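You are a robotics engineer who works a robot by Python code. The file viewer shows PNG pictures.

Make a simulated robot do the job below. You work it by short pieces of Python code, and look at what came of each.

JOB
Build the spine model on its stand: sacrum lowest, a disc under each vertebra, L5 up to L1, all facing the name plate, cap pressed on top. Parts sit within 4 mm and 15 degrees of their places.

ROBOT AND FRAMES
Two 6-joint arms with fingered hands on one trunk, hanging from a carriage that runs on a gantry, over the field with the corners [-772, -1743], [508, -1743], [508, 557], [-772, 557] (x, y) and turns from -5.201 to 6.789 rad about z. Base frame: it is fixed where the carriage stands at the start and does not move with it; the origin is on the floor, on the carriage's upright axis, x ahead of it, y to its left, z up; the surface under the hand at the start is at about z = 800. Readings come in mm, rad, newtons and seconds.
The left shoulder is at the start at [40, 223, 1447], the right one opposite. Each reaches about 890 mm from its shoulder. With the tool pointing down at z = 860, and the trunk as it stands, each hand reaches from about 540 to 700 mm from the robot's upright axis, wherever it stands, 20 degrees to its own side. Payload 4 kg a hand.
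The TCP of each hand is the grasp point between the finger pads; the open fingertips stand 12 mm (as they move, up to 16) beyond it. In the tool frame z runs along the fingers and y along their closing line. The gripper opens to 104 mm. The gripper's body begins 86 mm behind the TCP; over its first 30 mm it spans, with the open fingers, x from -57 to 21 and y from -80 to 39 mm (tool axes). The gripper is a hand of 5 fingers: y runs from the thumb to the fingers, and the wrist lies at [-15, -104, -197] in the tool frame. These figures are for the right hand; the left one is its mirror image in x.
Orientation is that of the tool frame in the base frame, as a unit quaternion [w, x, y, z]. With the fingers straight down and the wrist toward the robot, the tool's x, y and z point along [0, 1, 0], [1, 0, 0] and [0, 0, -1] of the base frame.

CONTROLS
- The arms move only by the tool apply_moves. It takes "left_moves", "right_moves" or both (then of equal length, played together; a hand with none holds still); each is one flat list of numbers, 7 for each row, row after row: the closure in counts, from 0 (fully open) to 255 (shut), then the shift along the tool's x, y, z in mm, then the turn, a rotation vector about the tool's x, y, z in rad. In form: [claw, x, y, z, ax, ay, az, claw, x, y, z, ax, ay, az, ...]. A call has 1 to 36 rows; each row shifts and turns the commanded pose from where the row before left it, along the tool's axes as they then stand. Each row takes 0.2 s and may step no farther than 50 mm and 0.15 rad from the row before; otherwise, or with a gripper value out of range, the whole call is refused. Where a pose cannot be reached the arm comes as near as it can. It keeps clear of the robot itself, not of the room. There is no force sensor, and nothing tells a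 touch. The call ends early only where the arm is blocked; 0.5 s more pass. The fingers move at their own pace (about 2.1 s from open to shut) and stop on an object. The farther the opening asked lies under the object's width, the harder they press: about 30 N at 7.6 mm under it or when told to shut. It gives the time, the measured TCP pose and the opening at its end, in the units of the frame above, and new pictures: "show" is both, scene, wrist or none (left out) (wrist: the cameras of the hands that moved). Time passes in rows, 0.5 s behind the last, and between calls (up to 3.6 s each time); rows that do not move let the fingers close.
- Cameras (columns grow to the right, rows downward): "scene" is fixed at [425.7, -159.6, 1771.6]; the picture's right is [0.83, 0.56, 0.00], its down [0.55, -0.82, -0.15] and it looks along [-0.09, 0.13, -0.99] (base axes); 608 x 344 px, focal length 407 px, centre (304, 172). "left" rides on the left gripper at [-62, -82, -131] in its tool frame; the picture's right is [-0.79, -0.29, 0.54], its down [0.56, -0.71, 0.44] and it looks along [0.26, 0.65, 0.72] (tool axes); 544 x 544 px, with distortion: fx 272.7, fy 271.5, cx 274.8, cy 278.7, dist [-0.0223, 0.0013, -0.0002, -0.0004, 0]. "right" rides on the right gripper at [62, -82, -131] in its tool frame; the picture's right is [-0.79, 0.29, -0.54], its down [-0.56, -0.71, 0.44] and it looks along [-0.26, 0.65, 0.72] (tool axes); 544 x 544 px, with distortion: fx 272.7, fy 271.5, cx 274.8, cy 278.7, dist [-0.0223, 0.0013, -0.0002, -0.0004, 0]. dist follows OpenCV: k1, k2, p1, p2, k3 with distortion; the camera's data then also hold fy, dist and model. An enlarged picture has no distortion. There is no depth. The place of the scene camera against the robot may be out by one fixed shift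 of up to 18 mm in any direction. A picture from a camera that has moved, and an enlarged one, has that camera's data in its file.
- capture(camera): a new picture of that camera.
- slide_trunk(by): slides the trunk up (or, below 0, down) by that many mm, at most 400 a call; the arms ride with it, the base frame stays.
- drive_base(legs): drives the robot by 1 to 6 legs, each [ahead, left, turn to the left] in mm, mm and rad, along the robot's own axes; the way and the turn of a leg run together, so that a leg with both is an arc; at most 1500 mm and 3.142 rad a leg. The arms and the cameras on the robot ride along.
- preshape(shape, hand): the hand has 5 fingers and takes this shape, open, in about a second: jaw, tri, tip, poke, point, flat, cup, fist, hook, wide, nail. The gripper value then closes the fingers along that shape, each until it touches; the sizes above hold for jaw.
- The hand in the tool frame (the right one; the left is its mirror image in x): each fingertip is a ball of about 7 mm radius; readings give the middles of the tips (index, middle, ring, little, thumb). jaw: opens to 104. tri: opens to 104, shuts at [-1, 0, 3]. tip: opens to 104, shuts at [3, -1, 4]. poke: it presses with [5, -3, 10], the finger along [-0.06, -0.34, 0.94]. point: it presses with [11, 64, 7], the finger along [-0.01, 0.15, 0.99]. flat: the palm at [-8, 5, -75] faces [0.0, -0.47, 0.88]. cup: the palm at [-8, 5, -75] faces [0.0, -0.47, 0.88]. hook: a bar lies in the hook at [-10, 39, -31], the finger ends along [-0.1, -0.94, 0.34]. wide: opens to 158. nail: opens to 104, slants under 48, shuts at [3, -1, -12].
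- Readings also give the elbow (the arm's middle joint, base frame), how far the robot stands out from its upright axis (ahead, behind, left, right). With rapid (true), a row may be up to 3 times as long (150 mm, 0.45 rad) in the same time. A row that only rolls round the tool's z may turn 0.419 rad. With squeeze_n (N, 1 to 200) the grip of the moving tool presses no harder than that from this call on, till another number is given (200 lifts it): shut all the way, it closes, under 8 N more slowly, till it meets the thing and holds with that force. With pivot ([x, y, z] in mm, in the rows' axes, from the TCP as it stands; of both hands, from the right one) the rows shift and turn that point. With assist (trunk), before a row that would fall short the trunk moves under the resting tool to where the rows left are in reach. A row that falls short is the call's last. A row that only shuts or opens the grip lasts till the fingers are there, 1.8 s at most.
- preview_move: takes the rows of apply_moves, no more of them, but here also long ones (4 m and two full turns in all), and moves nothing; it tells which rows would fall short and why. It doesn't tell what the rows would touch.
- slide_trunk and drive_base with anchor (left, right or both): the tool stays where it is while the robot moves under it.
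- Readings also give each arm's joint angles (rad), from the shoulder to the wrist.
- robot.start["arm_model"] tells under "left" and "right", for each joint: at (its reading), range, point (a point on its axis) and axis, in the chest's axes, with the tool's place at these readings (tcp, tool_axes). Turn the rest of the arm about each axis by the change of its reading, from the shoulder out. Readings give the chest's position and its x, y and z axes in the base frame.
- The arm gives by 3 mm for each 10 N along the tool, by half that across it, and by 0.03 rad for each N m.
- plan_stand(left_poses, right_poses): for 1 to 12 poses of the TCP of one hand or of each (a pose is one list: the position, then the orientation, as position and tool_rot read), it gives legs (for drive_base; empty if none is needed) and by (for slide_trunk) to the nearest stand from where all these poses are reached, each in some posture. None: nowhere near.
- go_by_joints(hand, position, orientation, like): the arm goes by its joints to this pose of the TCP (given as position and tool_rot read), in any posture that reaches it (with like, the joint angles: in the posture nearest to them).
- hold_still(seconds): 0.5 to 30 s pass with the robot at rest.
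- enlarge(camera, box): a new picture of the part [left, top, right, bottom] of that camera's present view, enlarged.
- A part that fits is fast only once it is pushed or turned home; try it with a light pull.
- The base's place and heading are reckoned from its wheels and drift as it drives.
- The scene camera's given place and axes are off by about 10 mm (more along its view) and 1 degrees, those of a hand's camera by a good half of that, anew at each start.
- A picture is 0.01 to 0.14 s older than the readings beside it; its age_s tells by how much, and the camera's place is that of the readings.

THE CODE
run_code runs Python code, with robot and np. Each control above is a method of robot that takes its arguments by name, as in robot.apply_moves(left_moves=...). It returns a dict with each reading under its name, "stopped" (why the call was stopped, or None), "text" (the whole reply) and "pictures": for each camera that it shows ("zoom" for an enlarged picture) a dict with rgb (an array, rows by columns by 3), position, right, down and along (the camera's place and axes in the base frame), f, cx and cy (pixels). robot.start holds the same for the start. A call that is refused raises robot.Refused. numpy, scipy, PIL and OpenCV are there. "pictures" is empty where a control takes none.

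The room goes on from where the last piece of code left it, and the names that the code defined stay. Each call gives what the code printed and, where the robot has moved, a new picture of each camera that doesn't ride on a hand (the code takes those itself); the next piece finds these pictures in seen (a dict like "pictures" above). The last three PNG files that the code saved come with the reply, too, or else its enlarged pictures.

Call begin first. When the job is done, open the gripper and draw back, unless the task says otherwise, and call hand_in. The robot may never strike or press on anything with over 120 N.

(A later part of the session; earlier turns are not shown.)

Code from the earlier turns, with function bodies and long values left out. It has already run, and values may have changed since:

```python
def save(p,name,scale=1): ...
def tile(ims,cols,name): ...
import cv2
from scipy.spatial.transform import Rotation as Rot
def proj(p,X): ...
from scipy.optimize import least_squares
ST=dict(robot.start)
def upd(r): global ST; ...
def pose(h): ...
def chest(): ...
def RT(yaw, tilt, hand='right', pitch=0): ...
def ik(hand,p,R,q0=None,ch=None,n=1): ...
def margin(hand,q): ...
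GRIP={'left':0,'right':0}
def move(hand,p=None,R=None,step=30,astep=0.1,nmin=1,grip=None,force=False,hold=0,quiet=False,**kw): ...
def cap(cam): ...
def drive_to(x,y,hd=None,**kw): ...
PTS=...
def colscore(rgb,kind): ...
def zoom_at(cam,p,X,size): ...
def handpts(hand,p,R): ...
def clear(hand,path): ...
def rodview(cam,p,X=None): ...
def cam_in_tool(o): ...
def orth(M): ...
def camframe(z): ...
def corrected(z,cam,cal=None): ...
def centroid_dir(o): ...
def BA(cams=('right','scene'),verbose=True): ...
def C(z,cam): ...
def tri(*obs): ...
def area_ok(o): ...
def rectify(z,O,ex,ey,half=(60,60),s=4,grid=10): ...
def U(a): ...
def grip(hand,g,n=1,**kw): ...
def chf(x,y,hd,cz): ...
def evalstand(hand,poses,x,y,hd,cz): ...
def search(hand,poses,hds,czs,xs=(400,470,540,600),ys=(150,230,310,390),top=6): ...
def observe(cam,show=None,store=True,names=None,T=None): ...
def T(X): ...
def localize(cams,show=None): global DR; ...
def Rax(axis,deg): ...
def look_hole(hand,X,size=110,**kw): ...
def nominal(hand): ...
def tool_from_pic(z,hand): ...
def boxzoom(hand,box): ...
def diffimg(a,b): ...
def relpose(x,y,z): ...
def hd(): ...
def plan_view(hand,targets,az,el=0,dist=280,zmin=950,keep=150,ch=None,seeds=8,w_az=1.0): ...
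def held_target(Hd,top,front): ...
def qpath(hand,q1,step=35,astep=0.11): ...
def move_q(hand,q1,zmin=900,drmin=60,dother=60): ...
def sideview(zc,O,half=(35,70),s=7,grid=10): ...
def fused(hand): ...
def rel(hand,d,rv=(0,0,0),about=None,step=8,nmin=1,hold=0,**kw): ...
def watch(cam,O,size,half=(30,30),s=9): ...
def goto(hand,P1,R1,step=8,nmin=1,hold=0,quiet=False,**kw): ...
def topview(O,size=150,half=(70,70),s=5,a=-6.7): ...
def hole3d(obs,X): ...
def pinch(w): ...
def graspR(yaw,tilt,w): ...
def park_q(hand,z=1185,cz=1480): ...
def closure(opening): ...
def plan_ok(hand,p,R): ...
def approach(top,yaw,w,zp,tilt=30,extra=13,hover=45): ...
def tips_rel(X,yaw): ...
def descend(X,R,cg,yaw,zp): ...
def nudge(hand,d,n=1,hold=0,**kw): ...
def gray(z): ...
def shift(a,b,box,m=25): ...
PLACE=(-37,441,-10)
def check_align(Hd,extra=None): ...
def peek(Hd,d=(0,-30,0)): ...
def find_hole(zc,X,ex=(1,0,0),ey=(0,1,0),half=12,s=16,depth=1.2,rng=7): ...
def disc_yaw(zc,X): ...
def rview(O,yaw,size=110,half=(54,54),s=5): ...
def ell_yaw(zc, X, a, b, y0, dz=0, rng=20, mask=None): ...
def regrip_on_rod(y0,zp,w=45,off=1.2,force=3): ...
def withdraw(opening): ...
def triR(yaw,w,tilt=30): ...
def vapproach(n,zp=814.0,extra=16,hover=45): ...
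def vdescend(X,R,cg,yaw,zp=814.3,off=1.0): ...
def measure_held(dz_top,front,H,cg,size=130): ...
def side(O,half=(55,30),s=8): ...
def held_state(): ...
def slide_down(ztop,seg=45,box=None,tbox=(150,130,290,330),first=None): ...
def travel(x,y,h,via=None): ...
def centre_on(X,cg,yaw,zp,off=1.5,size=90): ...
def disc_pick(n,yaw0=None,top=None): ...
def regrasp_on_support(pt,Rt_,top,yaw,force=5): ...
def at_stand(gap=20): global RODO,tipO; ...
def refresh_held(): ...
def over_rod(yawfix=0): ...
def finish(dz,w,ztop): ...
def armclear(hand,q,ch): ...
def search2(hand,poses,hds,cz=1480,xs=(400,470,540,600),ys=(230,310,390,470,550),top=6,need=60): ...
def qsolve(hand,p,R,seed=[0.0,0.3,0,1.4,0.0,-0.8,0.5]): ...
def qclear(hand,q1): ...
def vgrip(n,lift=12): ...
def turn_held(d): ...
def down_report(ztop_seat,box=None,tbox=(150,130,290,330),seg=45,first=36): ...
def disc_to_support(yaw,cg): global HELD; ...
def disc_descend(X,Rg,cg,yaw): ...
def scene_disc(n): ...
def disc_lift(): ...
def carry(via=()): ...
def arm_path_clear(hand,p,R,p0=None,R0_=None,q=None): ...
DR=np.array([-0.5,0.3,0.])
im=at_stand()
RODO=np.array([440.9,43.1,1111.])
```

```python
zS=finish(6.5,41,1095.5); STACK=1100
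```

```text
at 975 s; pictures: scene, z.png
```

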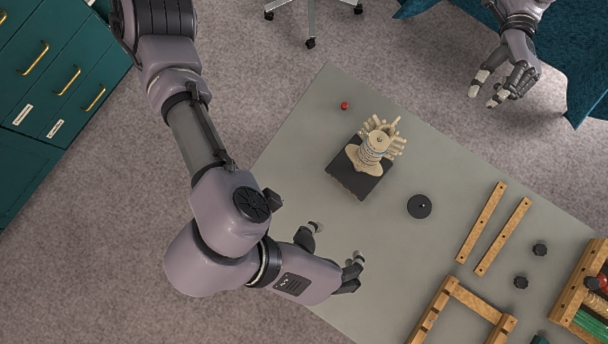

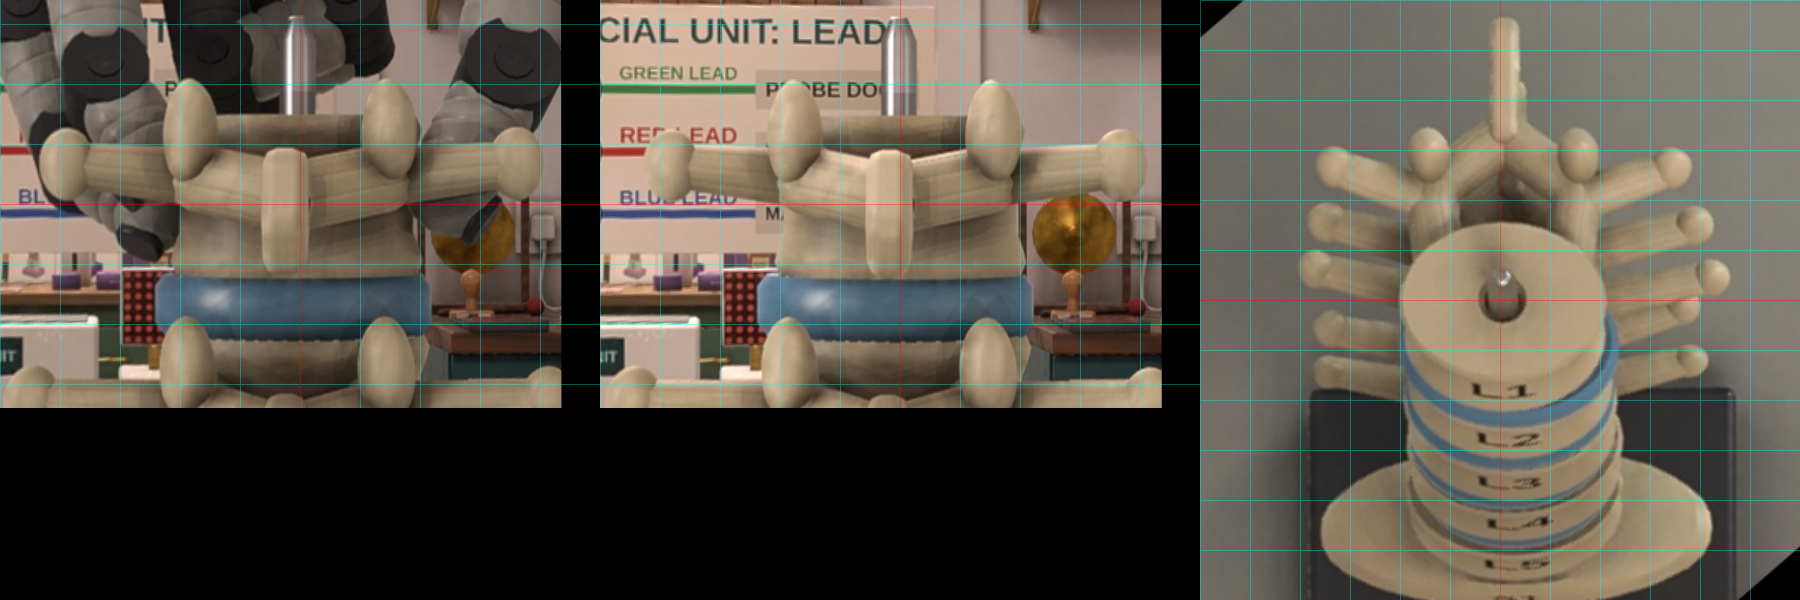

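```python
im,zS=topview([326.6,152.6,819],size=50,half=(25,25),s=10,a=0); 
tile([im,np.asarray(zS['rgb'])],2,'t.png'); print(PTS, DR)
```

```text
{'cap': array([326.62, 152.57, 808.94])} [-0.5  0.3  0. ]
at 975 s; pictures: t.png
```

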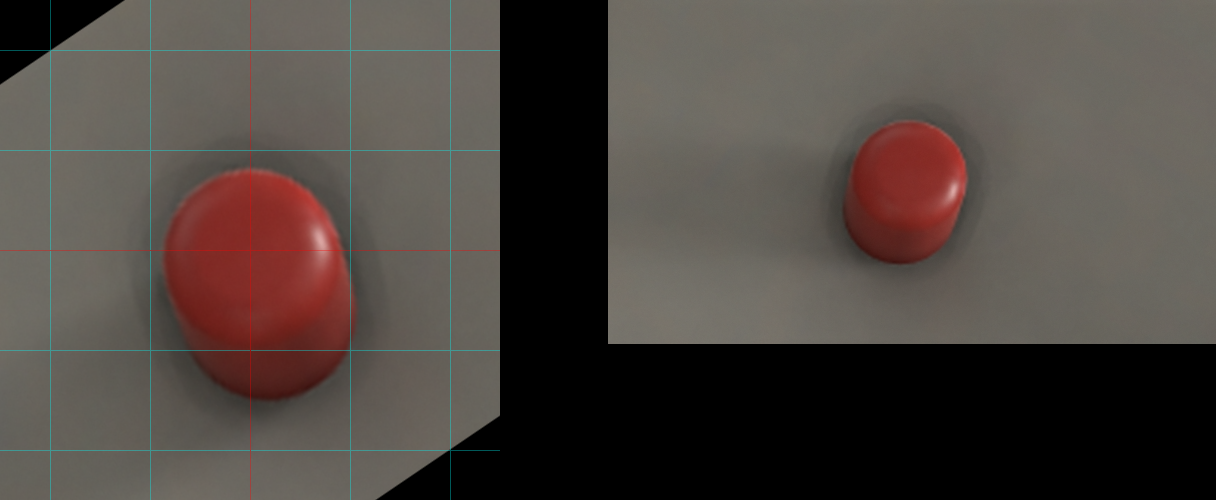

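```python
def capR(yaw,tilt):
    # three tips round an 18 mm cylinder
    tp=np.array([[7.5,13.5,4.3],[-9.7,13.5,4.0],[0,-16,2.8]])
    R=RT(yaw,tilt); hts=(tp@R.T)[:,2]; ang=np.degrees((hts[2]-hts[:2].mean())/29.5)
    R=Rax(U(yaw-90),ang)@R
    return R,np.array([-0.7,0,3.5])
for tilt in (0,10,20):
  for yaw in (-7,10,25):
    R,cg=capR(yaw,tilt)
    for cz in (1465,1500,1540):
        ch=chf(*PLACE,cz); out=[]
        q=np.array([0.2,0.55,0,2.0,0.9,-1.3,0.5])
        for z in (1160,1130,1105):
            q,e=ik('right',np.array([441,43,z])-R@cg,R,q0=q,ch=ch,n=1); out.append((round(float(e),1),round(float(margin('right',q)),2)))
        print(tilt,yaw,cz,out,np.round(q,2))
```

```text
0 -7 1465 [(0.0, 0.34), (0.0, 0.43), (0.0, 0.51)] [ 0.26  0.17  0.    1.94  0.19 -1.5   0.02]
0 -7 1500 [(0.0, 0.45), (0.0, 0.54), (0.0, 0.56)] [ 0.21  0.16  0.    1.88  0.18 -1.4   0.  ]
0 -7 1540 [(0.0, 0.56), (0.0, 0.55), (0.0, 0.55)] [ 0.17  0.14  0.    1.8   0.17 -1.28 -0.02]
0 10 1465 [(0.0, 0.37), (0.0, 0.44), (0.0, 0.51)] [ 0.27  0.3   0.    1.93  0.49 -1.5  -0.18]
0 10 1500 [(0.1, 0.46), (0.0, 0.53), (0.0, 0.6)] [ 0.23  0.28  0.    1.87  0.47 -1.41 -0.23]
0 10 1540 [(0.1, 0.56), (0.0, 0.64), (0.0, 0.65)] [ 0.19  0.25  0.    1.78  0.46 -1.3  -0.28]
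0 25 1465 [(0.2, 0.37), (0.0, 0.43), (0.0, 0.49)] [ 0.3   0.38  0.    1.87  0.74 -1.52 -0.4 ]
0 25 1500 [(0.0, 0.44), (0.0, 0.51), (0.0, 0.56)] [ 0.27  0.36  0.    1.81  0.71 -1.45 -0.45]
0 25 1540 [(0.0, 0.53), (0.0, 0.59), (0.0, 0.65)] [ 0.24  0.33  0.    1.73  0.69 -1.36 -0.52]
10 -7 1465 [(0.0, 0.42), (0.0, 0.5), (0.0, 0.57)] [ 0.23  0.31  0.    1.94  0.45 -1.44  0.16]
10 -7 1500 [(0.0, 0.51), (0.0, 0.59), (0.0, 0.63)] [ 0.19  0.29  0.    1.88  0.43 -1.35  0.12]
10 -7 1540 [(0.0, 0.61), (0.0, 0.67), (0.0, 0.66)] [ 0.16  0.26  0.    1.79  0.42 -1.24  0.07]
10 10 1465 [(0.0, 0.44), (0.0, 0.5), (0.0, 0.55)] [ 0.28  0.41  0.    1.87  0.74 -1.46 -0.09]
10 10 1500 [(0.0, 0.51), (0.0, 0.57), (0.0, 0.62)] [ 0.24  0.38  0.    1.81  0.72 -1.38 -0.15]
10 10 1540 [(0.0, 0.59), (0.0, 0.66), (0.0, 0.71)] [ 0.22  0.35  0.    1.72  0.7  -1.3  -0.22]
10 25 1465 [(0.1, 0.39), (0.0, 0.44), (0.0, 0.48)] [ 0.35  0.45  0.    1.77  0.95 -1.53 -0.34]
10 25 1500 [(0.0, 0.45), (0.0, 0.5), (0.0, 0.54)] [ 0.32  0.42  0.    1.71  0.92 -1.47 -0.41]
10 25 1540 [(0.0, 0.51), (0.0, 0.57), (0.0, 0.61)] [ 0.3   0.39  0.    1.62  0.9  -1.4  -0.49]
20 -7 1465 [(0.0, 0.51), (0.0, 0.56), (0.0, 0.6)] [ 0.2   0.44  0.    1.91  0.7  -1.33  0.25]
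20 -7 1500 [(0.1, 0.57), (0.0, 0.62), (0.0, 0.67)] [ 0.17  0.41  0.    1.85  0.69 -1.26  0.19]
20 -7 1540 [(0.2, 0.64), (0.0, 0.7), (0.0, 0.76)] [ 0.15  0.37  0.    1.76  0.67 -1.18  0.12]
20 10 1465 [(0.0, 0.52), (0.0, 0.56), (0.0, 0.6)] [ 0.29  0.5   0.    1.79  0.98 -1.4  -0.05]
20 10 1500 [(0.0, 0.57), (0.0, 0.62), (0.0, 0.66)] [ 0.27  0.47  0.    1.72  0.96 -1.35 -0.12]
20 10 1540 [(0.0, 0.63), (0.0, 0.68), (0.0, 0.72)] [ 0.25  0.43  0.    1.63  0.94 -1.28 -0.21]
20 25 1465 [(0.0, 0.39), (0.0, 0.43), (0.0, 0.46)] [ 0.41  0.5   0.    1.64  1.13 -1.54 -0.32]
20 25 1500 [(0.0, 0.44), (0.0, 0.48), (0.0, 0.51)] [ 0.38  0.47  0.    1.57  1.1  -1.5  -0.4 ]
20 25 1540 [(0.0, 0.49), (0.0, 0.53), (0.0, 0.57)] [ 0.37  0.43  0.    1.48  1.08 -1.44 -0.49]
at 975 s; pictures: none, as the robot has not moved
```

```python
Xc=np.array([326.6,152.6,812.])
for yaw in (-10,10,30):
    R,cg=capR(yaw,0); print('yaw',yaw)
    out=search2('right',[(Xc-R@cg,R),(Xc-R@cg+[0,0,120],R),(Xc-R@cg+[0,0,360],R)],(-10,0,10,20),cz=1465,xs=(330,400,470,540),ys=(150,230,310,390),top=4,need=50)
# from the present stand
ch=chest()
for yaw in (-30,-10,10,30):
    R,cg=capR(yaw,0); q=np.array([0.3,0.3,0,1.4,0.3,-1.2,0.3]); o=[]
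    for dz in (0,120,360):
        q,e=ik('right',Xc-R@cg+[0,0,dz],R,q0=q,ch=ch,n=1); o.append((round(float(e),1),np.round(q,2),round(armclear('right',q,ch))))
    print(yaw,o)
```

```text
yaw -10
yaw 10
yaw 30
-30 [(0.1, array([-0.18, -0.19,  0.  ,  1.35, -0.66, -0.57,  0.69]), 44), (0.0, array([-0.23, -0.3 ,  0.  ,  1.83, -0.51, -0.92,  0.33]), 44), (75.6, array([ 0.13, -0.4 ,  0.  ,  2.35, -0.71, -1.63, -0.17]), 83)]
-10 [(0.0, array([-0.18, -0.12,  0.  ,  1.47, -0.13, -0.59,  0.01]), 48), (0.0, array([-0.24, -0.19,  0.  ,  1.92, -0.13, -0.98, -0.09]), 48), (0.0, array([ 0.13, -0.37,  0.  ,  2.43, -0.32, -1.83, -0.29]), 94)]
10 [(0.0, array([-0.16, -0.02,  0.  ,  1.52,  0.32, -0.73, -0.53]), 38), (0.0, array([-0.21, -0.04,  0.  ,  1.95,  0.23, -1.09, -0.42]), 38), (0.0, array([ 0.13, -0.09,  0.  ,  2.47,  0.16, -1.95, -0.26]), 108)]
30 [(0.0, array([-0.09,  0.07,  0.  ,  1.5 ,  0.62, -0.92, -0.94]), 37), (0.0, array([-0.16,  0.1 ,  0.  ,  1.93,  0.53, -1.23, -0.71]), 37), (0.0, array([ 0.12,  0.24,  0.  ,  2.46,  0.67, -1.88, -0.22]), 124)]
at 975 s; pictures: none, as the robot has not moved
```

```python
for yaw in (-20,-10,0):
    R,cg=capR(yaw,0); print('yaw',yaw)
    out=search2('right',[(Xc-R@cg,R),(Xc-R@cg+[0,0,120],R),(Xc-R@cg+[0,0,360],R)],(-20,-10,0),cz=1465,xs=(400,440,480,520),ys=(190,230,270,310),top=3,need=35)
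```

```text
yaw -20
(0.28, -139, 510, -10, 520, 270, 51, array([ 0.35, -0.09,  0.  ,  2.07, -0.2 , -1.73,  0.07]))
(0.28, -193, 463, 0, 520, 310, 51, array([ 0.35,  0.01,  0.  ,  2.05, -0.22, -1.73,  0.24]))
(0.24, -193, 423, 0, 520, 270, 51, array([ 0.36, -0.16,  0.  ,  2.03, -0.38, -1.7 ,  0.17]))
yaw -10
(0.28, -193, 423, 0, 520, 270, 48, array([ 0.35, -0.09,  0.  ,  2.07, -0.2 , -1.73,  0.07]))
(0.27, -193, 463, 0, 520, 310, 48, array([ 0.33,  0.09,  0.  ,  2.08, -0.03, -1.73,  0.16]))
(0.26, -139, 510, -10, 520, 270, 48, array([ 0.34, -0.  ,  0.  ,  2.1 , -0.  , -1.75, -0.  ]))
yaw 0
(0.28, -194, 463, 0, 520, 310, 42, array([ 0.32,  0.19,  0.  ,  2.1 ,  0.18, -1.72,  0.1 ]))
(0.26, -92, 542, -10, 480, 310, 42, array([ 0.2 ,  0.36,  0.  ,  2.25,  0.43, -1.71,  0.11]))
(0.26, -194, 423, 0, 520, 270, 42, array([ 0.34, -0.  ,  0.  ,  2.1 , -0.  , -1.75, -0.  ]))
at 975 s; pictures: none, as the robot has not moved
```

```python
Rc_,cgc=capR(-10,0)
GRIP['right']=closure(40)
move('right',[470,-120,1190],RT(-10,0),step=25,astep=0.08)
drive_to(-139,480,-10)
tg=Xc-Rc_@cgc
print(arm_path_clear('right',tg+[-10,0,370],Rc_), plan_ok('right',tg+[-10,0,370],Rc_))
move('right',tg+[-10,0,370],Rc_,step=30)
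print(arm_path_clear('right',tg+[0,0,60],Rc_), plan_ok('right',tg+[0,0,60],Rc_))
pr=cap('right'); save(pr,'t.png')
```

```text
right at [ 470.5 -121.  1191.9] err [ 0.5 -1.   1.9] rot err [-0.19 -0.31 -0.14] open 39.5 (np.float64(0.49), np.float64(0.11))
base [-138.3, 485.5, -0.182] chest [-136.7, 481.1, 1464.9] R [370.3, -82.4, 1192.4] L [456.5, 274.9, 1051.9]
(78, np.float64(0.21), array([ 0.35, -0.14,  0.  ,  2.15, -0.13, -1.8 , -0.08])) ((True, array([ 0.35, -0.14,  0.  ,  2.15, -0.13, -1.8 , -0.08]), (np.float64(0.21), np.float64(0.12))), (1172, 77))
right at [ 314.6  153.9 1185.3] err [-1.96  0.58 -0.2 ] rot err [ 0.16  0.09 -0.06] open 39.5 (np.float64(0.21), np.float64(0.12))
(48, np.float64(0.26), array([ 0.08, -0.07,  0.  ,  1.41, -0.08, -0.79,  0.01])) ((True, array([ 0.08, -0.07,  0.  ,  1.41, -0.08, -0.79,  0.01]), (np.float64(0.26), np.float64(0.11))), (862, 102))
at 981 s; pictures: scene, t.png
```

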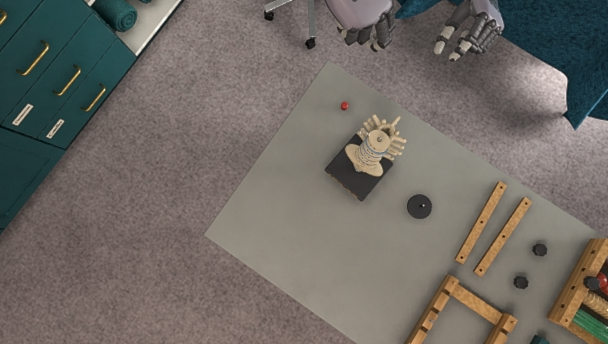

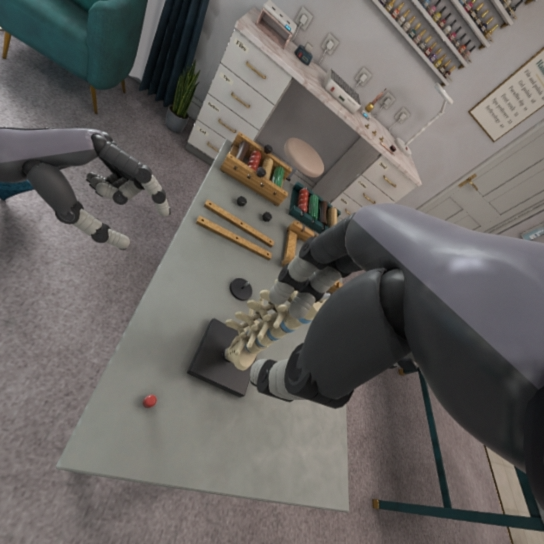

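```python
move('right',tg+[-10,0,200],Rc_,step=30,quiet=True)
move('right',tg+[0,0,60],Rc_,step=25)
def capview(O,size=70,half=(22,22),s=12):
    p=cap('right'); zc=C(zoom_at('right',C(p,'right'),O,size),'right'); return rectify(zc,O,[1,0,0],[0,1,0],half,s,2),zc,p
im,zc1,p1=capview(np.array([326.6,152.6,820.]))
tile([im,np.asarray(zc1['rgb']),np.asarray(p1['rgb'])],3,'t.png')
```

```text
right at [326.7 154.6 877.3] err [0.14 1.28 1.8 ] rot err [-0.09  0.03  0.02] open 39.5 (np.float64(0.31), np.float64(0.09))
at 984 s; pictures: scene, t.png
```

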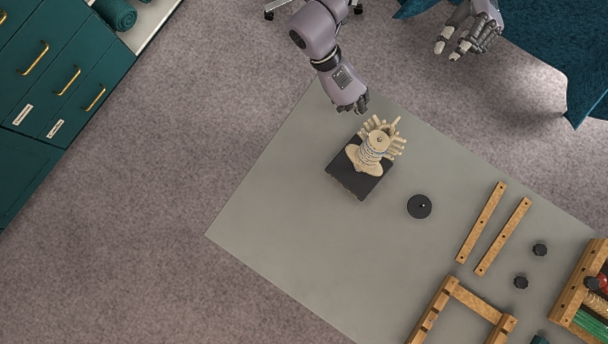

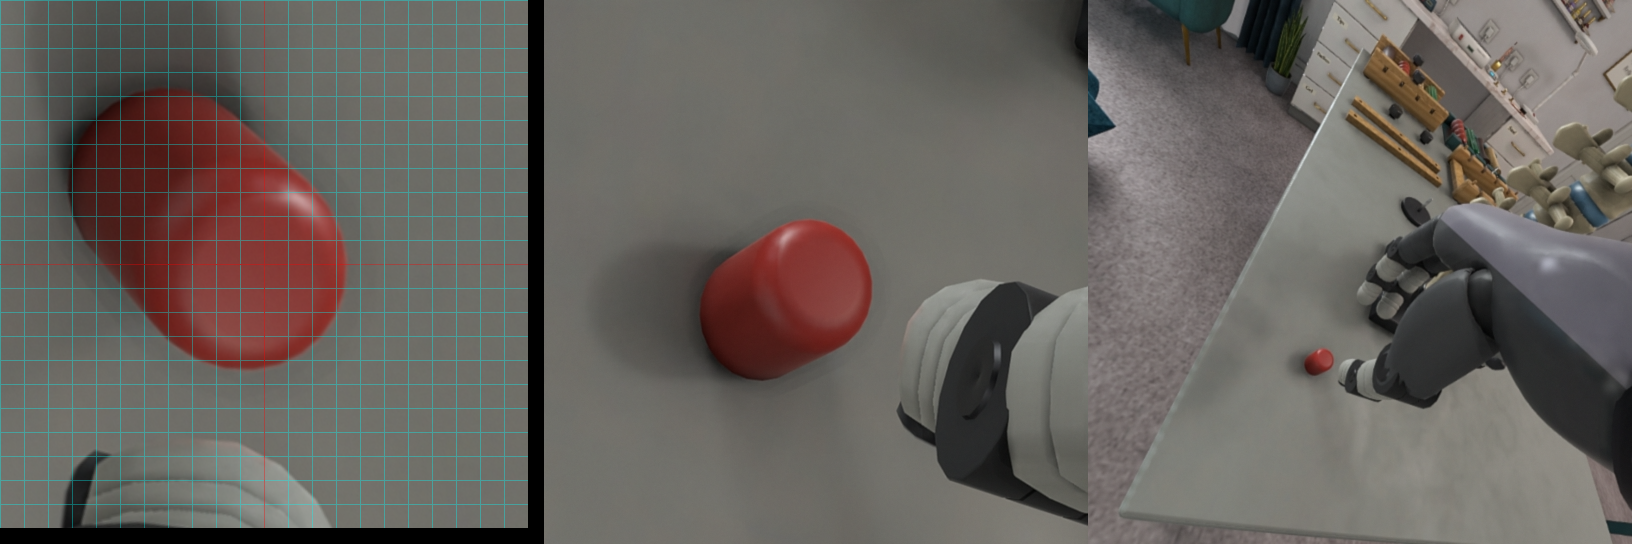

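```python
def capmodel(r,H,f=2.5,fb=0.6):
    prof=[(r-f+f*np.cos(a),H-f+f*np.sin(a)) for a in np.linspace(0,np.pi/2,5)]+[(r,fb),(r-fb,0)]
    th=np.linspace(0,2*np.pi,72,endpoint=False)
    return np.array([[a*np.cos(t),a*np.sin(t),b] for a,b in prof for t in th])
def redcontour(z):
    sc=colscore(z['rgb'],'red'); m=(sc>0.16).astype(np.uint8)
    cs,_=cv2.findContours(m,cv2.RETR_EXTERNAL,cv2.CHAIN_APPROX_NONE)
    c=max(cs,key=cv2.contourArea); return c[:,0,:].astype(float)+0.5
def hulldist(z,X,pts):
    uv=proj(z,X).astype(np.float32); h=cv2.convexHull(uv)[:,0,:].astype(float)
    e=np.roll(h,-1,0)-h; L=np.linalg.norm(e,axis=1); k=L>1e-6; h=h[k]; e=e[k]/L[k,None]
    n=np.stack([e[:,1],-e[:,0]],1); 
    if ((h.mean(0)-h)*n).sum(1).mean()>0: n=-n
    return ((pts[:,None,:]-h[None])*n[None]).sum(2).max(1),h
pts=redcontour(zc1)
s=least_squares(lambda x: hulldist(zc1,capmodel(x[2],x[3])+[x[0],x[1],800],pts)[0],[325,152,9,20],diff_step=1e-3)
print(s.x,np.std(s.fun))
Xc=np.array([s.x[0],s.x[1],812.]); tg=Xc-Rc_@cgc
goto('right',tg+[0,0,22],Rc_,step=10,hold=1)
im,zc2,p2=capview(np.array([Xc[0],Xc[1],819.]))
tile([im,np.asarray(zc2['rgb']),np.asarray(p2['rgb'])],3,'t.png'); print(ST['right_fingertips'])
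```

```text
[325.62 151.71   8.76  19.86] 0.5137327510020064
right [327.26 151.94 836.58] err [ 1.67 -0.49 -0.91] rot [-0.16  0.05 -0.  ] open 39.5
[[8.5, 27.6, 4.0], [-9.9, 27.3, 4.4], [-25.5, -6.6, -55.1], [-41.9, -10.2, -60.8], [-0.1, -28.0, 3.1]]
at 986 s; pictures: scene, t.png
```

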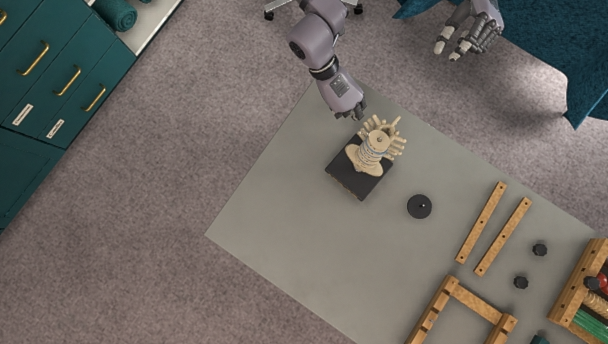

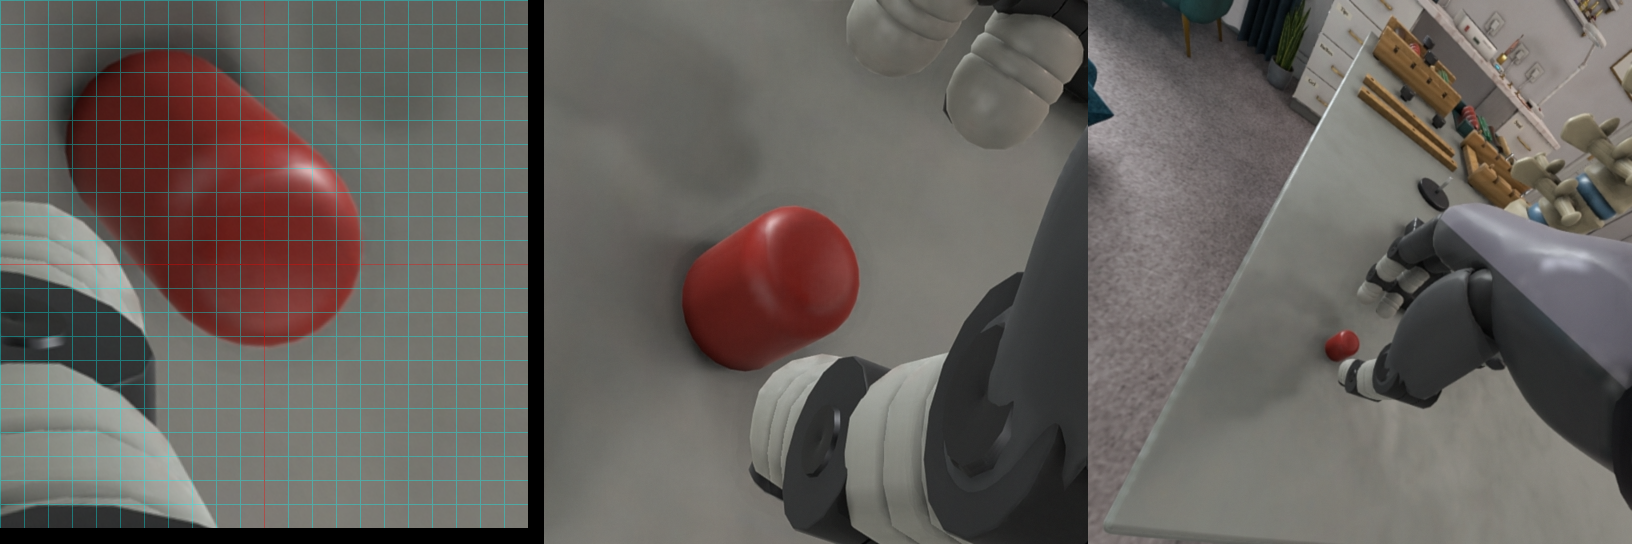

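```python
pts=redcontour(zc2); Pp,Rp=tool_from_pic(p2,'right'); Pf,Rf=fused('right')
s=least_squares(lambda x: hulldist(zc2,capmodel(x[2],x[3])+[x[0],x[1],800+Pp[2]-Pf[2]],pts)[0],[325,152,9,20],diff_step=1e-3)
print(s.x,np.std(s.fun),Pp,Pf)
cgc=np.array([-0.7,1.3,3.5])
d=np.array([s.x[0],s.x[1],0])-(Pp+Rp@cgc); d[2]=812-(Pf+Rf@cgc)[2]; print(d)
nudge('right',[d[0],d[1],d[2]/2],3); nudge('right',[0,0,d[2]/2],3,hold=1)
BOXC=(190,250,350,410)
a0=boxzoom('right',BOXC)
grip('right',closure(24),2)
a1=boxzoom('right',BOXC)
print(fused('right')[0],ST['right_opening'],ST['right_fingertips'])
tile([a0['rgb'],a1['rgb']],2,'t.png')
```

```text
[325.68 153.12   8.71  20.05] 0.5727360656126712 [327.32 152.38 836.27] [327.26 151.94 836.58]
[ -2.94   1.69 -21.15]
[323.5  154.32 815.45] 24.0 [[6.6, 18.2, 3.9], [-10.1, 18.6, 3.3], [-25.5, -6.6, -55.1], [-41.0, -9.8, -61.8], [-0.3, -18.7, 2.9]]
at 989 s; pictures: scene, t.png
```

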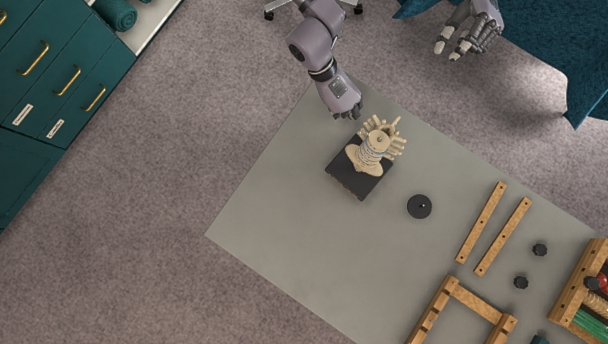

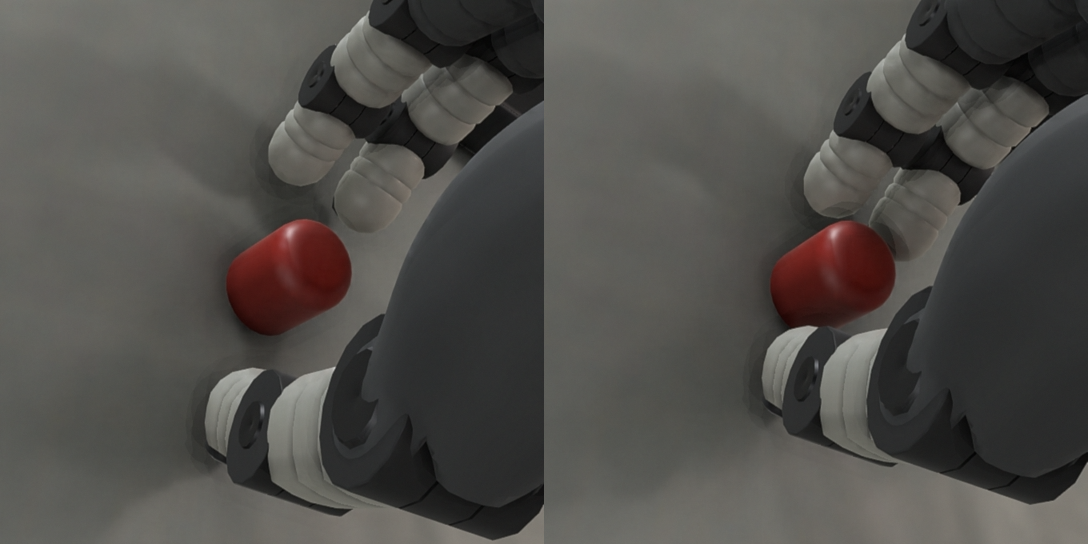

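```python
z0=C(a0,'right'); Pp,Rp=tool_from_pic(a0,'right'); Pf,Rf=fused('right'); pts=redcontour(z0)
s=least_squares(lambda x: hulldist(z0,capmodel(8.75,20)+[x[0],x[1],800+Pp[2]-Pf[2]],pts)[0],[325,152],diff_step=1e-3)
ct=Rp.T@(np.array([*s.x,812+Pp[2]-Pf[2]])-Pp); print(s.x,np.std(s.fun),'cap in tool',ct)
e=ct-np.array([-1.2,1.3,3.5]); 
if np.hypot(e[0],e[1])>0.7: nudge('right',Rp@np.array([e[0],e[1],0]),1,hold=1); print('nudged',e)
a1=boxzoom('right',BOXC)
grip('right',closure(19),2); grip('right',255,3,squeeze_n=6)
b0=boxzoom('right',BOXC); Pg,Rgc=fused('right'); o=ST['right_opening']
nudge('right',[0,0,12],4,hold=3)
c0=boxzoom('right',BOXC); print(Pg,o,ST['right_opening'],ST['right_fingertips'])
tile([c0['rgb'],diffimg(a1,b0),diffimg(b0,c0)],3,'g.png')
```

```text
[326.87 152.53] 0.4125632942652903 cap in tool [-1.37  2.86  3.59]
nudged [-0.17  1.56  0.09]
[323.7  153.36 815.18] 8.4 8.4 [[6.7, 13.5, 5.1], [-10.7, 10.9, 3.6], [-26.6, -4.9, -65.6], [-43.6, -7.5, -69.7], [-0.4, -13.7, 3.0]]
at 994 s; pictures: scene, g.png
```

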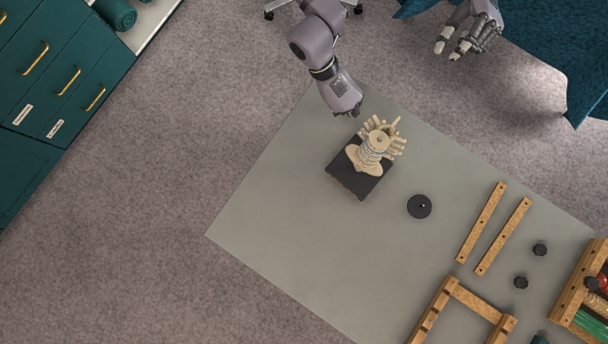

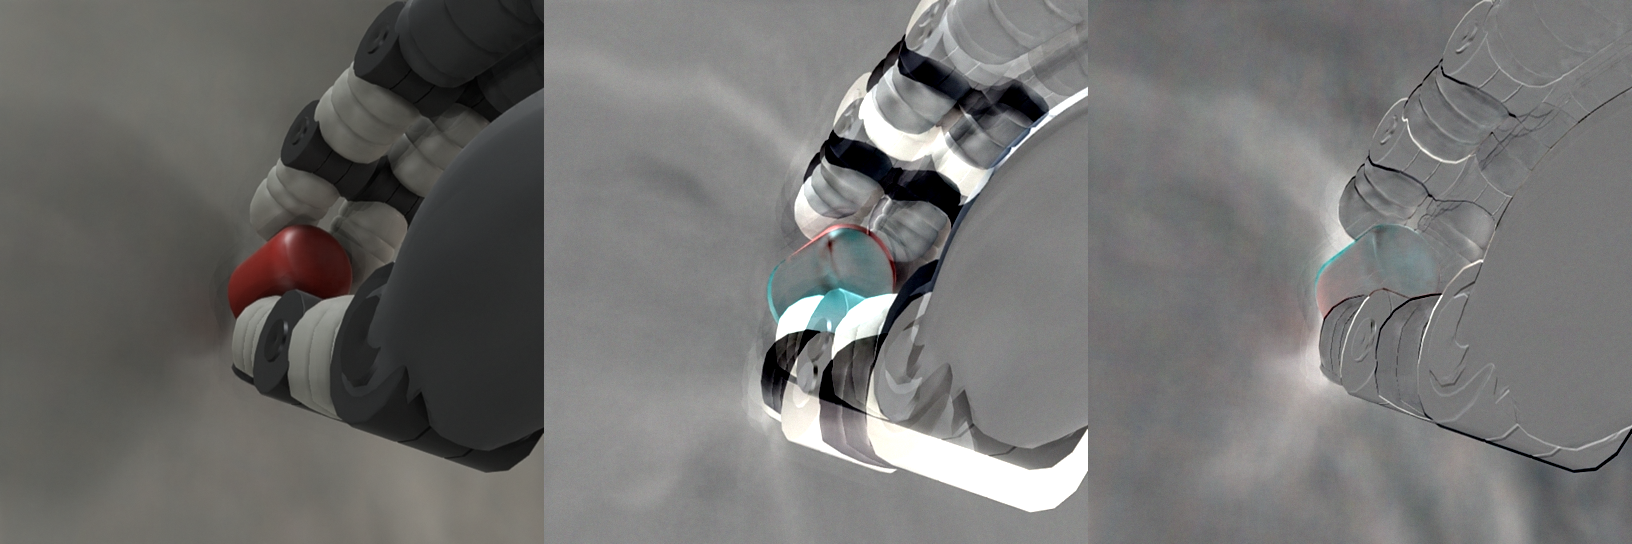

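```python
upd(robot.hold_still(seconds=2)); c1=boxzoom('right',BOXC)
P,R=pose('right')
move('right',[P[0]-5,P[1],900],step=15,quiet=True)
move('right',[P[0]-8,P[1],1170],step=25,hold=1)
c2=boxzoom('right',BOXC); print(ST['right_opening'],ST['right_fingertips'])
pl=cap('left'); print(pl['position'])
tile([diffimg(c0,c1),diffimg(c0,c2),pl['rgb']],3,'g.png')
```

```text
right at [ 318.1  151.7 1170.7] err [ 0.1 -1.9  0.7] rot err [ 0.25  0.06 -0.08] open 6.9 (np.float64(0.26), np.float64(0.09))
6.9 [[7.8, 12.9, 3.3], [-10.1, 11.3, 4.9], [-26.3, -4.7, -62.9], [-42.0, -7.9, -67.9], [-0.4, -13.7, 3.0]]
[ 366.1  411.9 1078.7]
at 1000 s; pictures: scene, g.png
```

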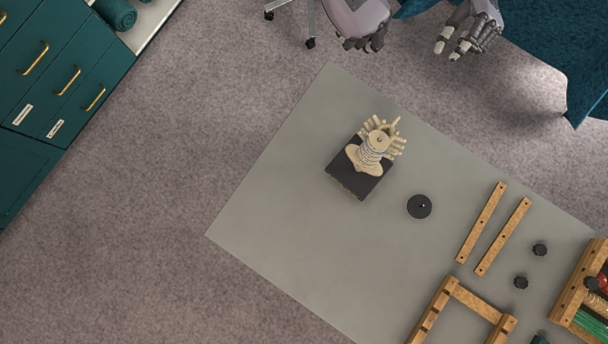

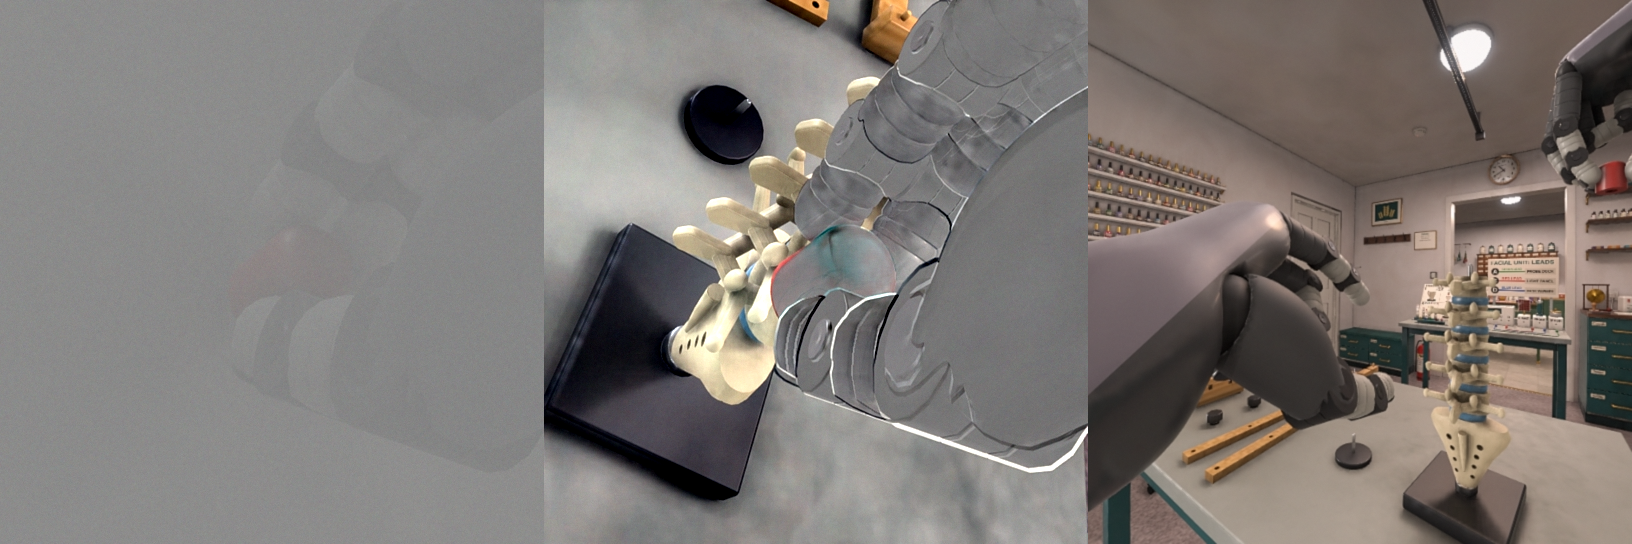

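```python
P,R=fused('right'); Oc=P+R@cgc
imL,zL,a=watch('left',Oc,60,(22,22),12)
drive_to(*PLACE)
c3=boxzoom('right',BOXC); P,R=fused('right'); Oc=P+R@cgc
imL2,zL2,a=watch('left',Oc,60,(22,22),12)
tile([np.asarray(zL['rgb']),imL2,diffimg(c2,c3)],3,'t.png'); print(P,ST['right_opening'],a)
```

```text
base [-39.2, 435.3, -0.183] chest [-35.7, 437.9, 1466.7] R [418.9, 106.8, 1170.7] L [557.9, 230.8, 1050.5]
[ 420.5   107.01 1170.25] 6.9 -190.27574163894542
at 1001 s; pictures: scene, t.png
```

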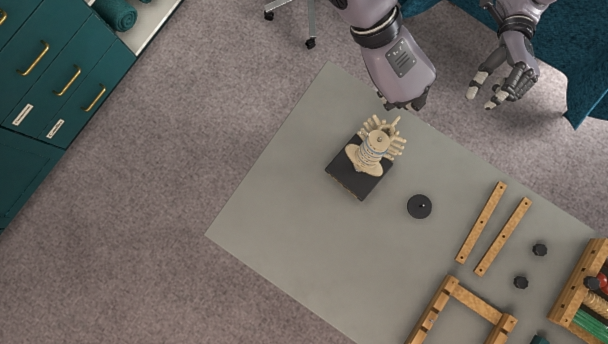

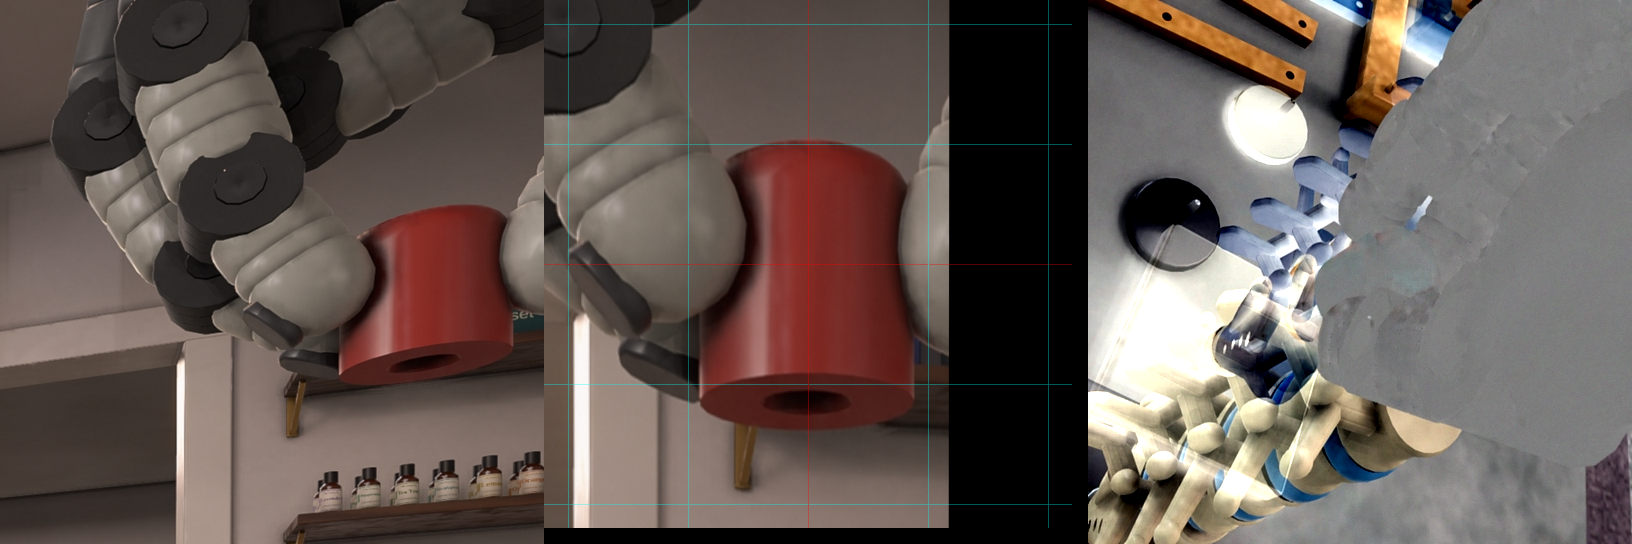

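```python
RODO=np.array([440.8,42.5,1111.]); tipO=RODO.copy()
P,R=fused('right'); Rg2=R.copy()
botT=np.array([-1.0,1.0,15.3])
tgp=RODO+[0,0,14]-Rc_@botT
goto('right',[tgp[0]+10,tgp[1]-12,P[2]],Rc_,step=15,quiet=True)
goto('right',tgp+[10,-12,0],Rc_,step=8,hold=2)
pr=cap('right'); zt=C(zoom_at('right',C(pr,'right'),RODO+[5,-6,10],70),'right')
im=rectify(zt,RODO,[1,0,0],[0,1,0],(13,13),20,1)
imL,zL,a=watch('left',RODO+[5,-6,12],70,(27,26),10)
tile([im,np.asarray(zt['rgb']),imL],3,'t.png'); print(a,zL['position'])
```

```text
right [ 449.45   30.82 1138.41] err [ 0.15 -0.96 -1.83] rot [-0.26 -0.1  -0.16] open 8.6
-184.07569525660244 [ 469.35  366.95 1083.63]
at 1004 s; pictures: scene, t.png
```

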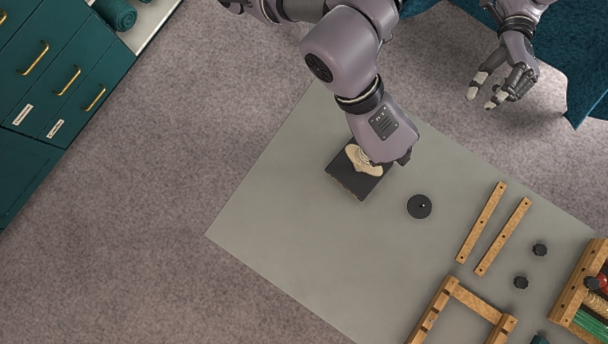

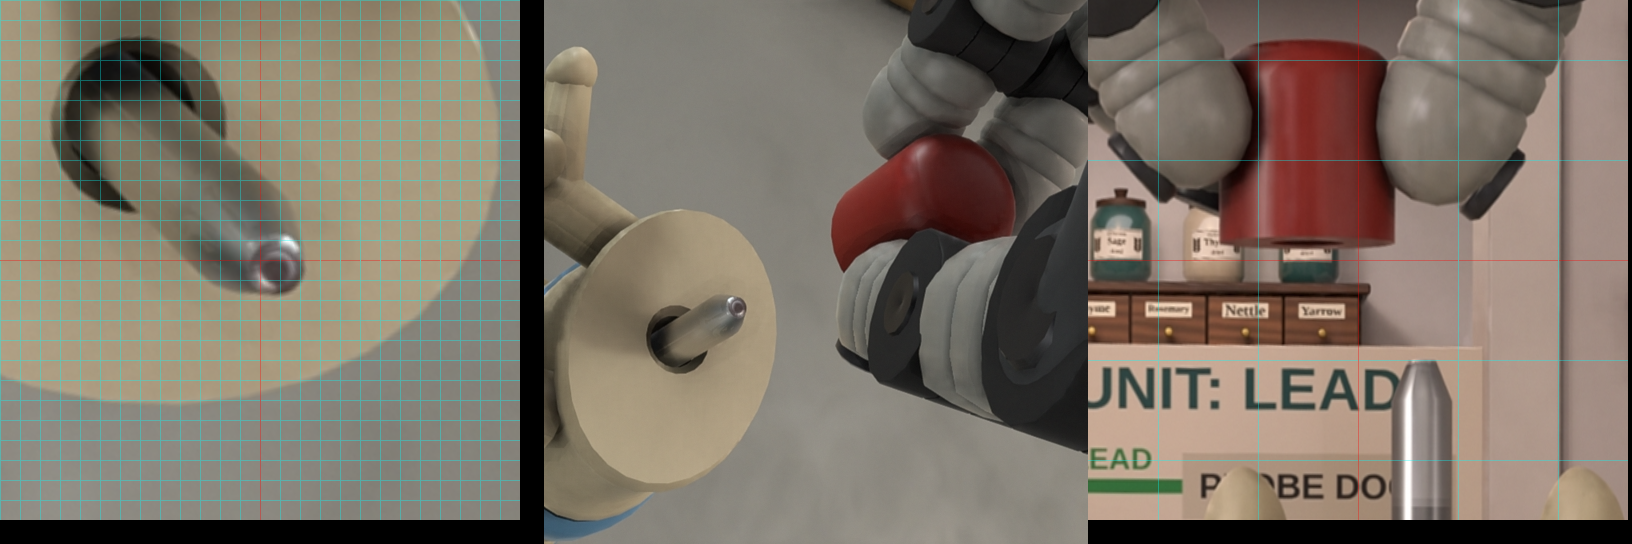

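```python
zLb=C(zoom_at('left',C(cap('left'),'left'),RODO+[5,-6,16],44),'left')
def bigred(z,thr):
    sc=colscore(z['rgb'],'red'); m=(sc>thr).astype(np.uint8); m=cv2.morphologyEx(m,cv2.MORPH_OPEN,np.ones((5,5),np.uint8))
    cs,_=cv2.findContours(m,cv2.RETR_EXTERNAL,cv2.CHAIN_APPROX_NONE)
    c=max(cs,key=cv2.contourArea); return c[:,0,:].astype(float)+0.5
pL=bigred(zLb,0.19); pR=bigred(zt,0.2)
def draw(z,pts,h=None):
    im=np.asarray(z['rgb']).astype(np.uint8).copy()
    for p in pts: im[int(p[1]),int(p[0])]=(255,255,0)
    if h is not None: cv2.polylines(im,[np.round(h).astype(np.int32)],True,(0,255,255),1)
    return im
tile([cv2.resize(draw(zLb,pL),(900,900)),cv2.resize(draw(zt,pR),(900,900))],2,'t.png')
```

```text
at 1004 s; pictures: t.png
```

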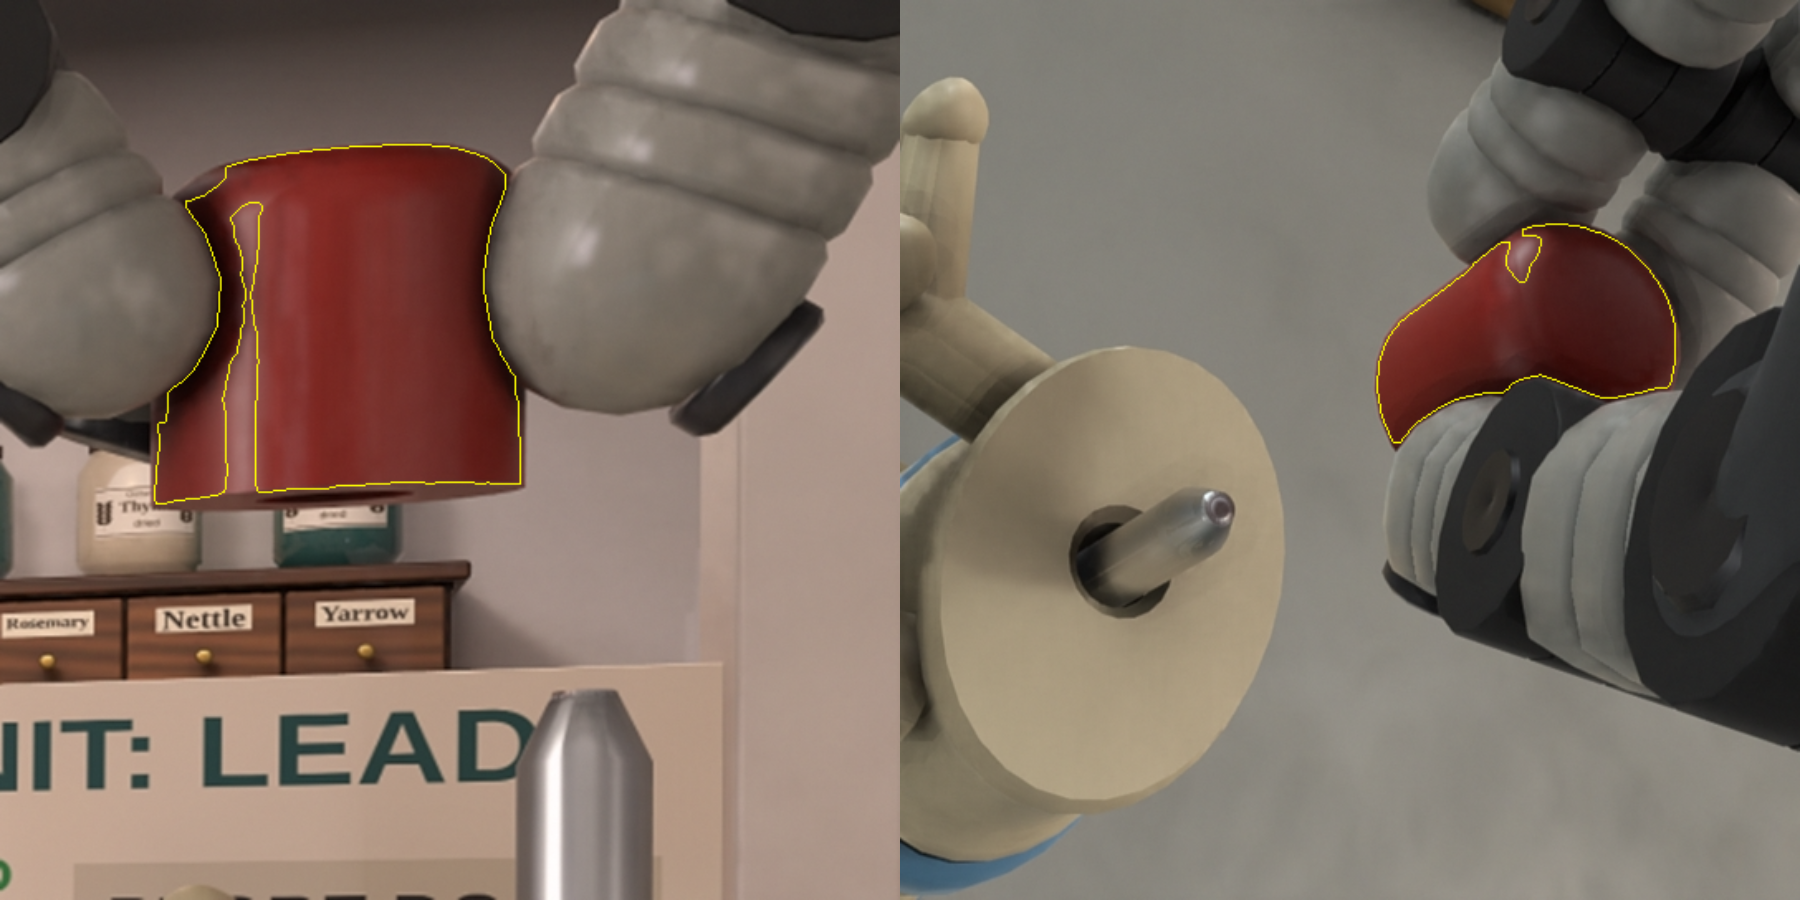

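```python
k=544/900
ptsR=bigred(zt,0.17); hullR=cv2.convexHull(ptsR.astype(np.float32))[:,0,:]
dd=np.array([cv2.pointPolygonTest(hullR,(float(p[0]),float(p[1])),True) for p in ptsR])
selR=ptsR[(dd<0.8)&((ptsR[:,1]<365*k)|((ptsR[:,0]<490*k)&(ptsR[:,1]<425*k)))]
Lends=np.array([[151,505],[524,485]])*k; Lmid=np.array([[338,486],[338,505.5]])*k; Ltip=np.array([586,690])*k; Rtip=np.array([317,507])*k
def capfit(x):
    B=x[:3]; Rm=Rot.from_rotvec([x[3],x[4],0]).as_matrix(); tip=x[5:8]; offL=np.array([x[8],0,x[9]])
    r=[]
    r+=list(hulldist(zt,capmodel(8.85,20)@Rm.T+B,selR)[0]*3/np.sqrt(len(selR))/0.5)
    v=B-zLb['position']; az=np.degrees(np.arctan2(v[1],v[0]))
    E=np.array([-U(az-90),U(az-90),-U(az),U(az)])*8.9@Rm.T+B+offL
    uv=proj(zLb,E); r+=list(((uv[:2]-Lends)/0.8).ravel()); r+=list((uv[2:,1]-Lmid[:,1])/0.6)
    r+=list((proj(zLb,tip+offL)[0]-Ltip)/0.8); r+=list((proj(zt,tip)[0]-Rtip)/0.6)
    r+=[(tip[2]-1111)/1.0]
    return np.array(r)
s=least_squares(capfit,[451,31,1123,0,0,441.6,42,1111,0,0],x_scale=[1,1,1,.05,.05,1,1,1,1,1],diff_step=None)
x=s.x; print(np.round(x,3),np.degrees(x[3:5]),np.round(s.fun[-11:],1),np.std(s.fun[:-11])*np.sqrt(len(selR))/6)
Pp,Rp=tool_from_pic(pr,'right'); Rm=Rot.from_rotvec([x[3],x[4],0]).as_matrix()
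botT=Rp.T@(x[:3]-Pp); upT=Rp.T@Rm[:,2]; print('bottom in tool',botT,'up',upT,'tip-bottom',x[5:8]-x[:3])
h=hulldist(zt,capmodel(8.85,20)@Rm.T+x[:3],selR)[1]
save({'rgb':cv2.resize(draw(zt,selR,h),(800,800))},'t.png')
```

```text
[ 449.59   30.51 1127.     -0.02   -0.02  439.54   43.91 1114.21    0.87
   -1.51] [-0.9  -0.95] [ 2.7 -0.7  3.4  3.  -6.3  7.3 -5.6 -3.  -3.2  7.2  3.2] 2.7866447293856225
bottom in tool [-0.55 -1.46 11.17] up [ 0.01  0.03 -1.  ] tip-bottom [-10.05  13.4  -12.79]
at 1004 s; pictures: t.png
```

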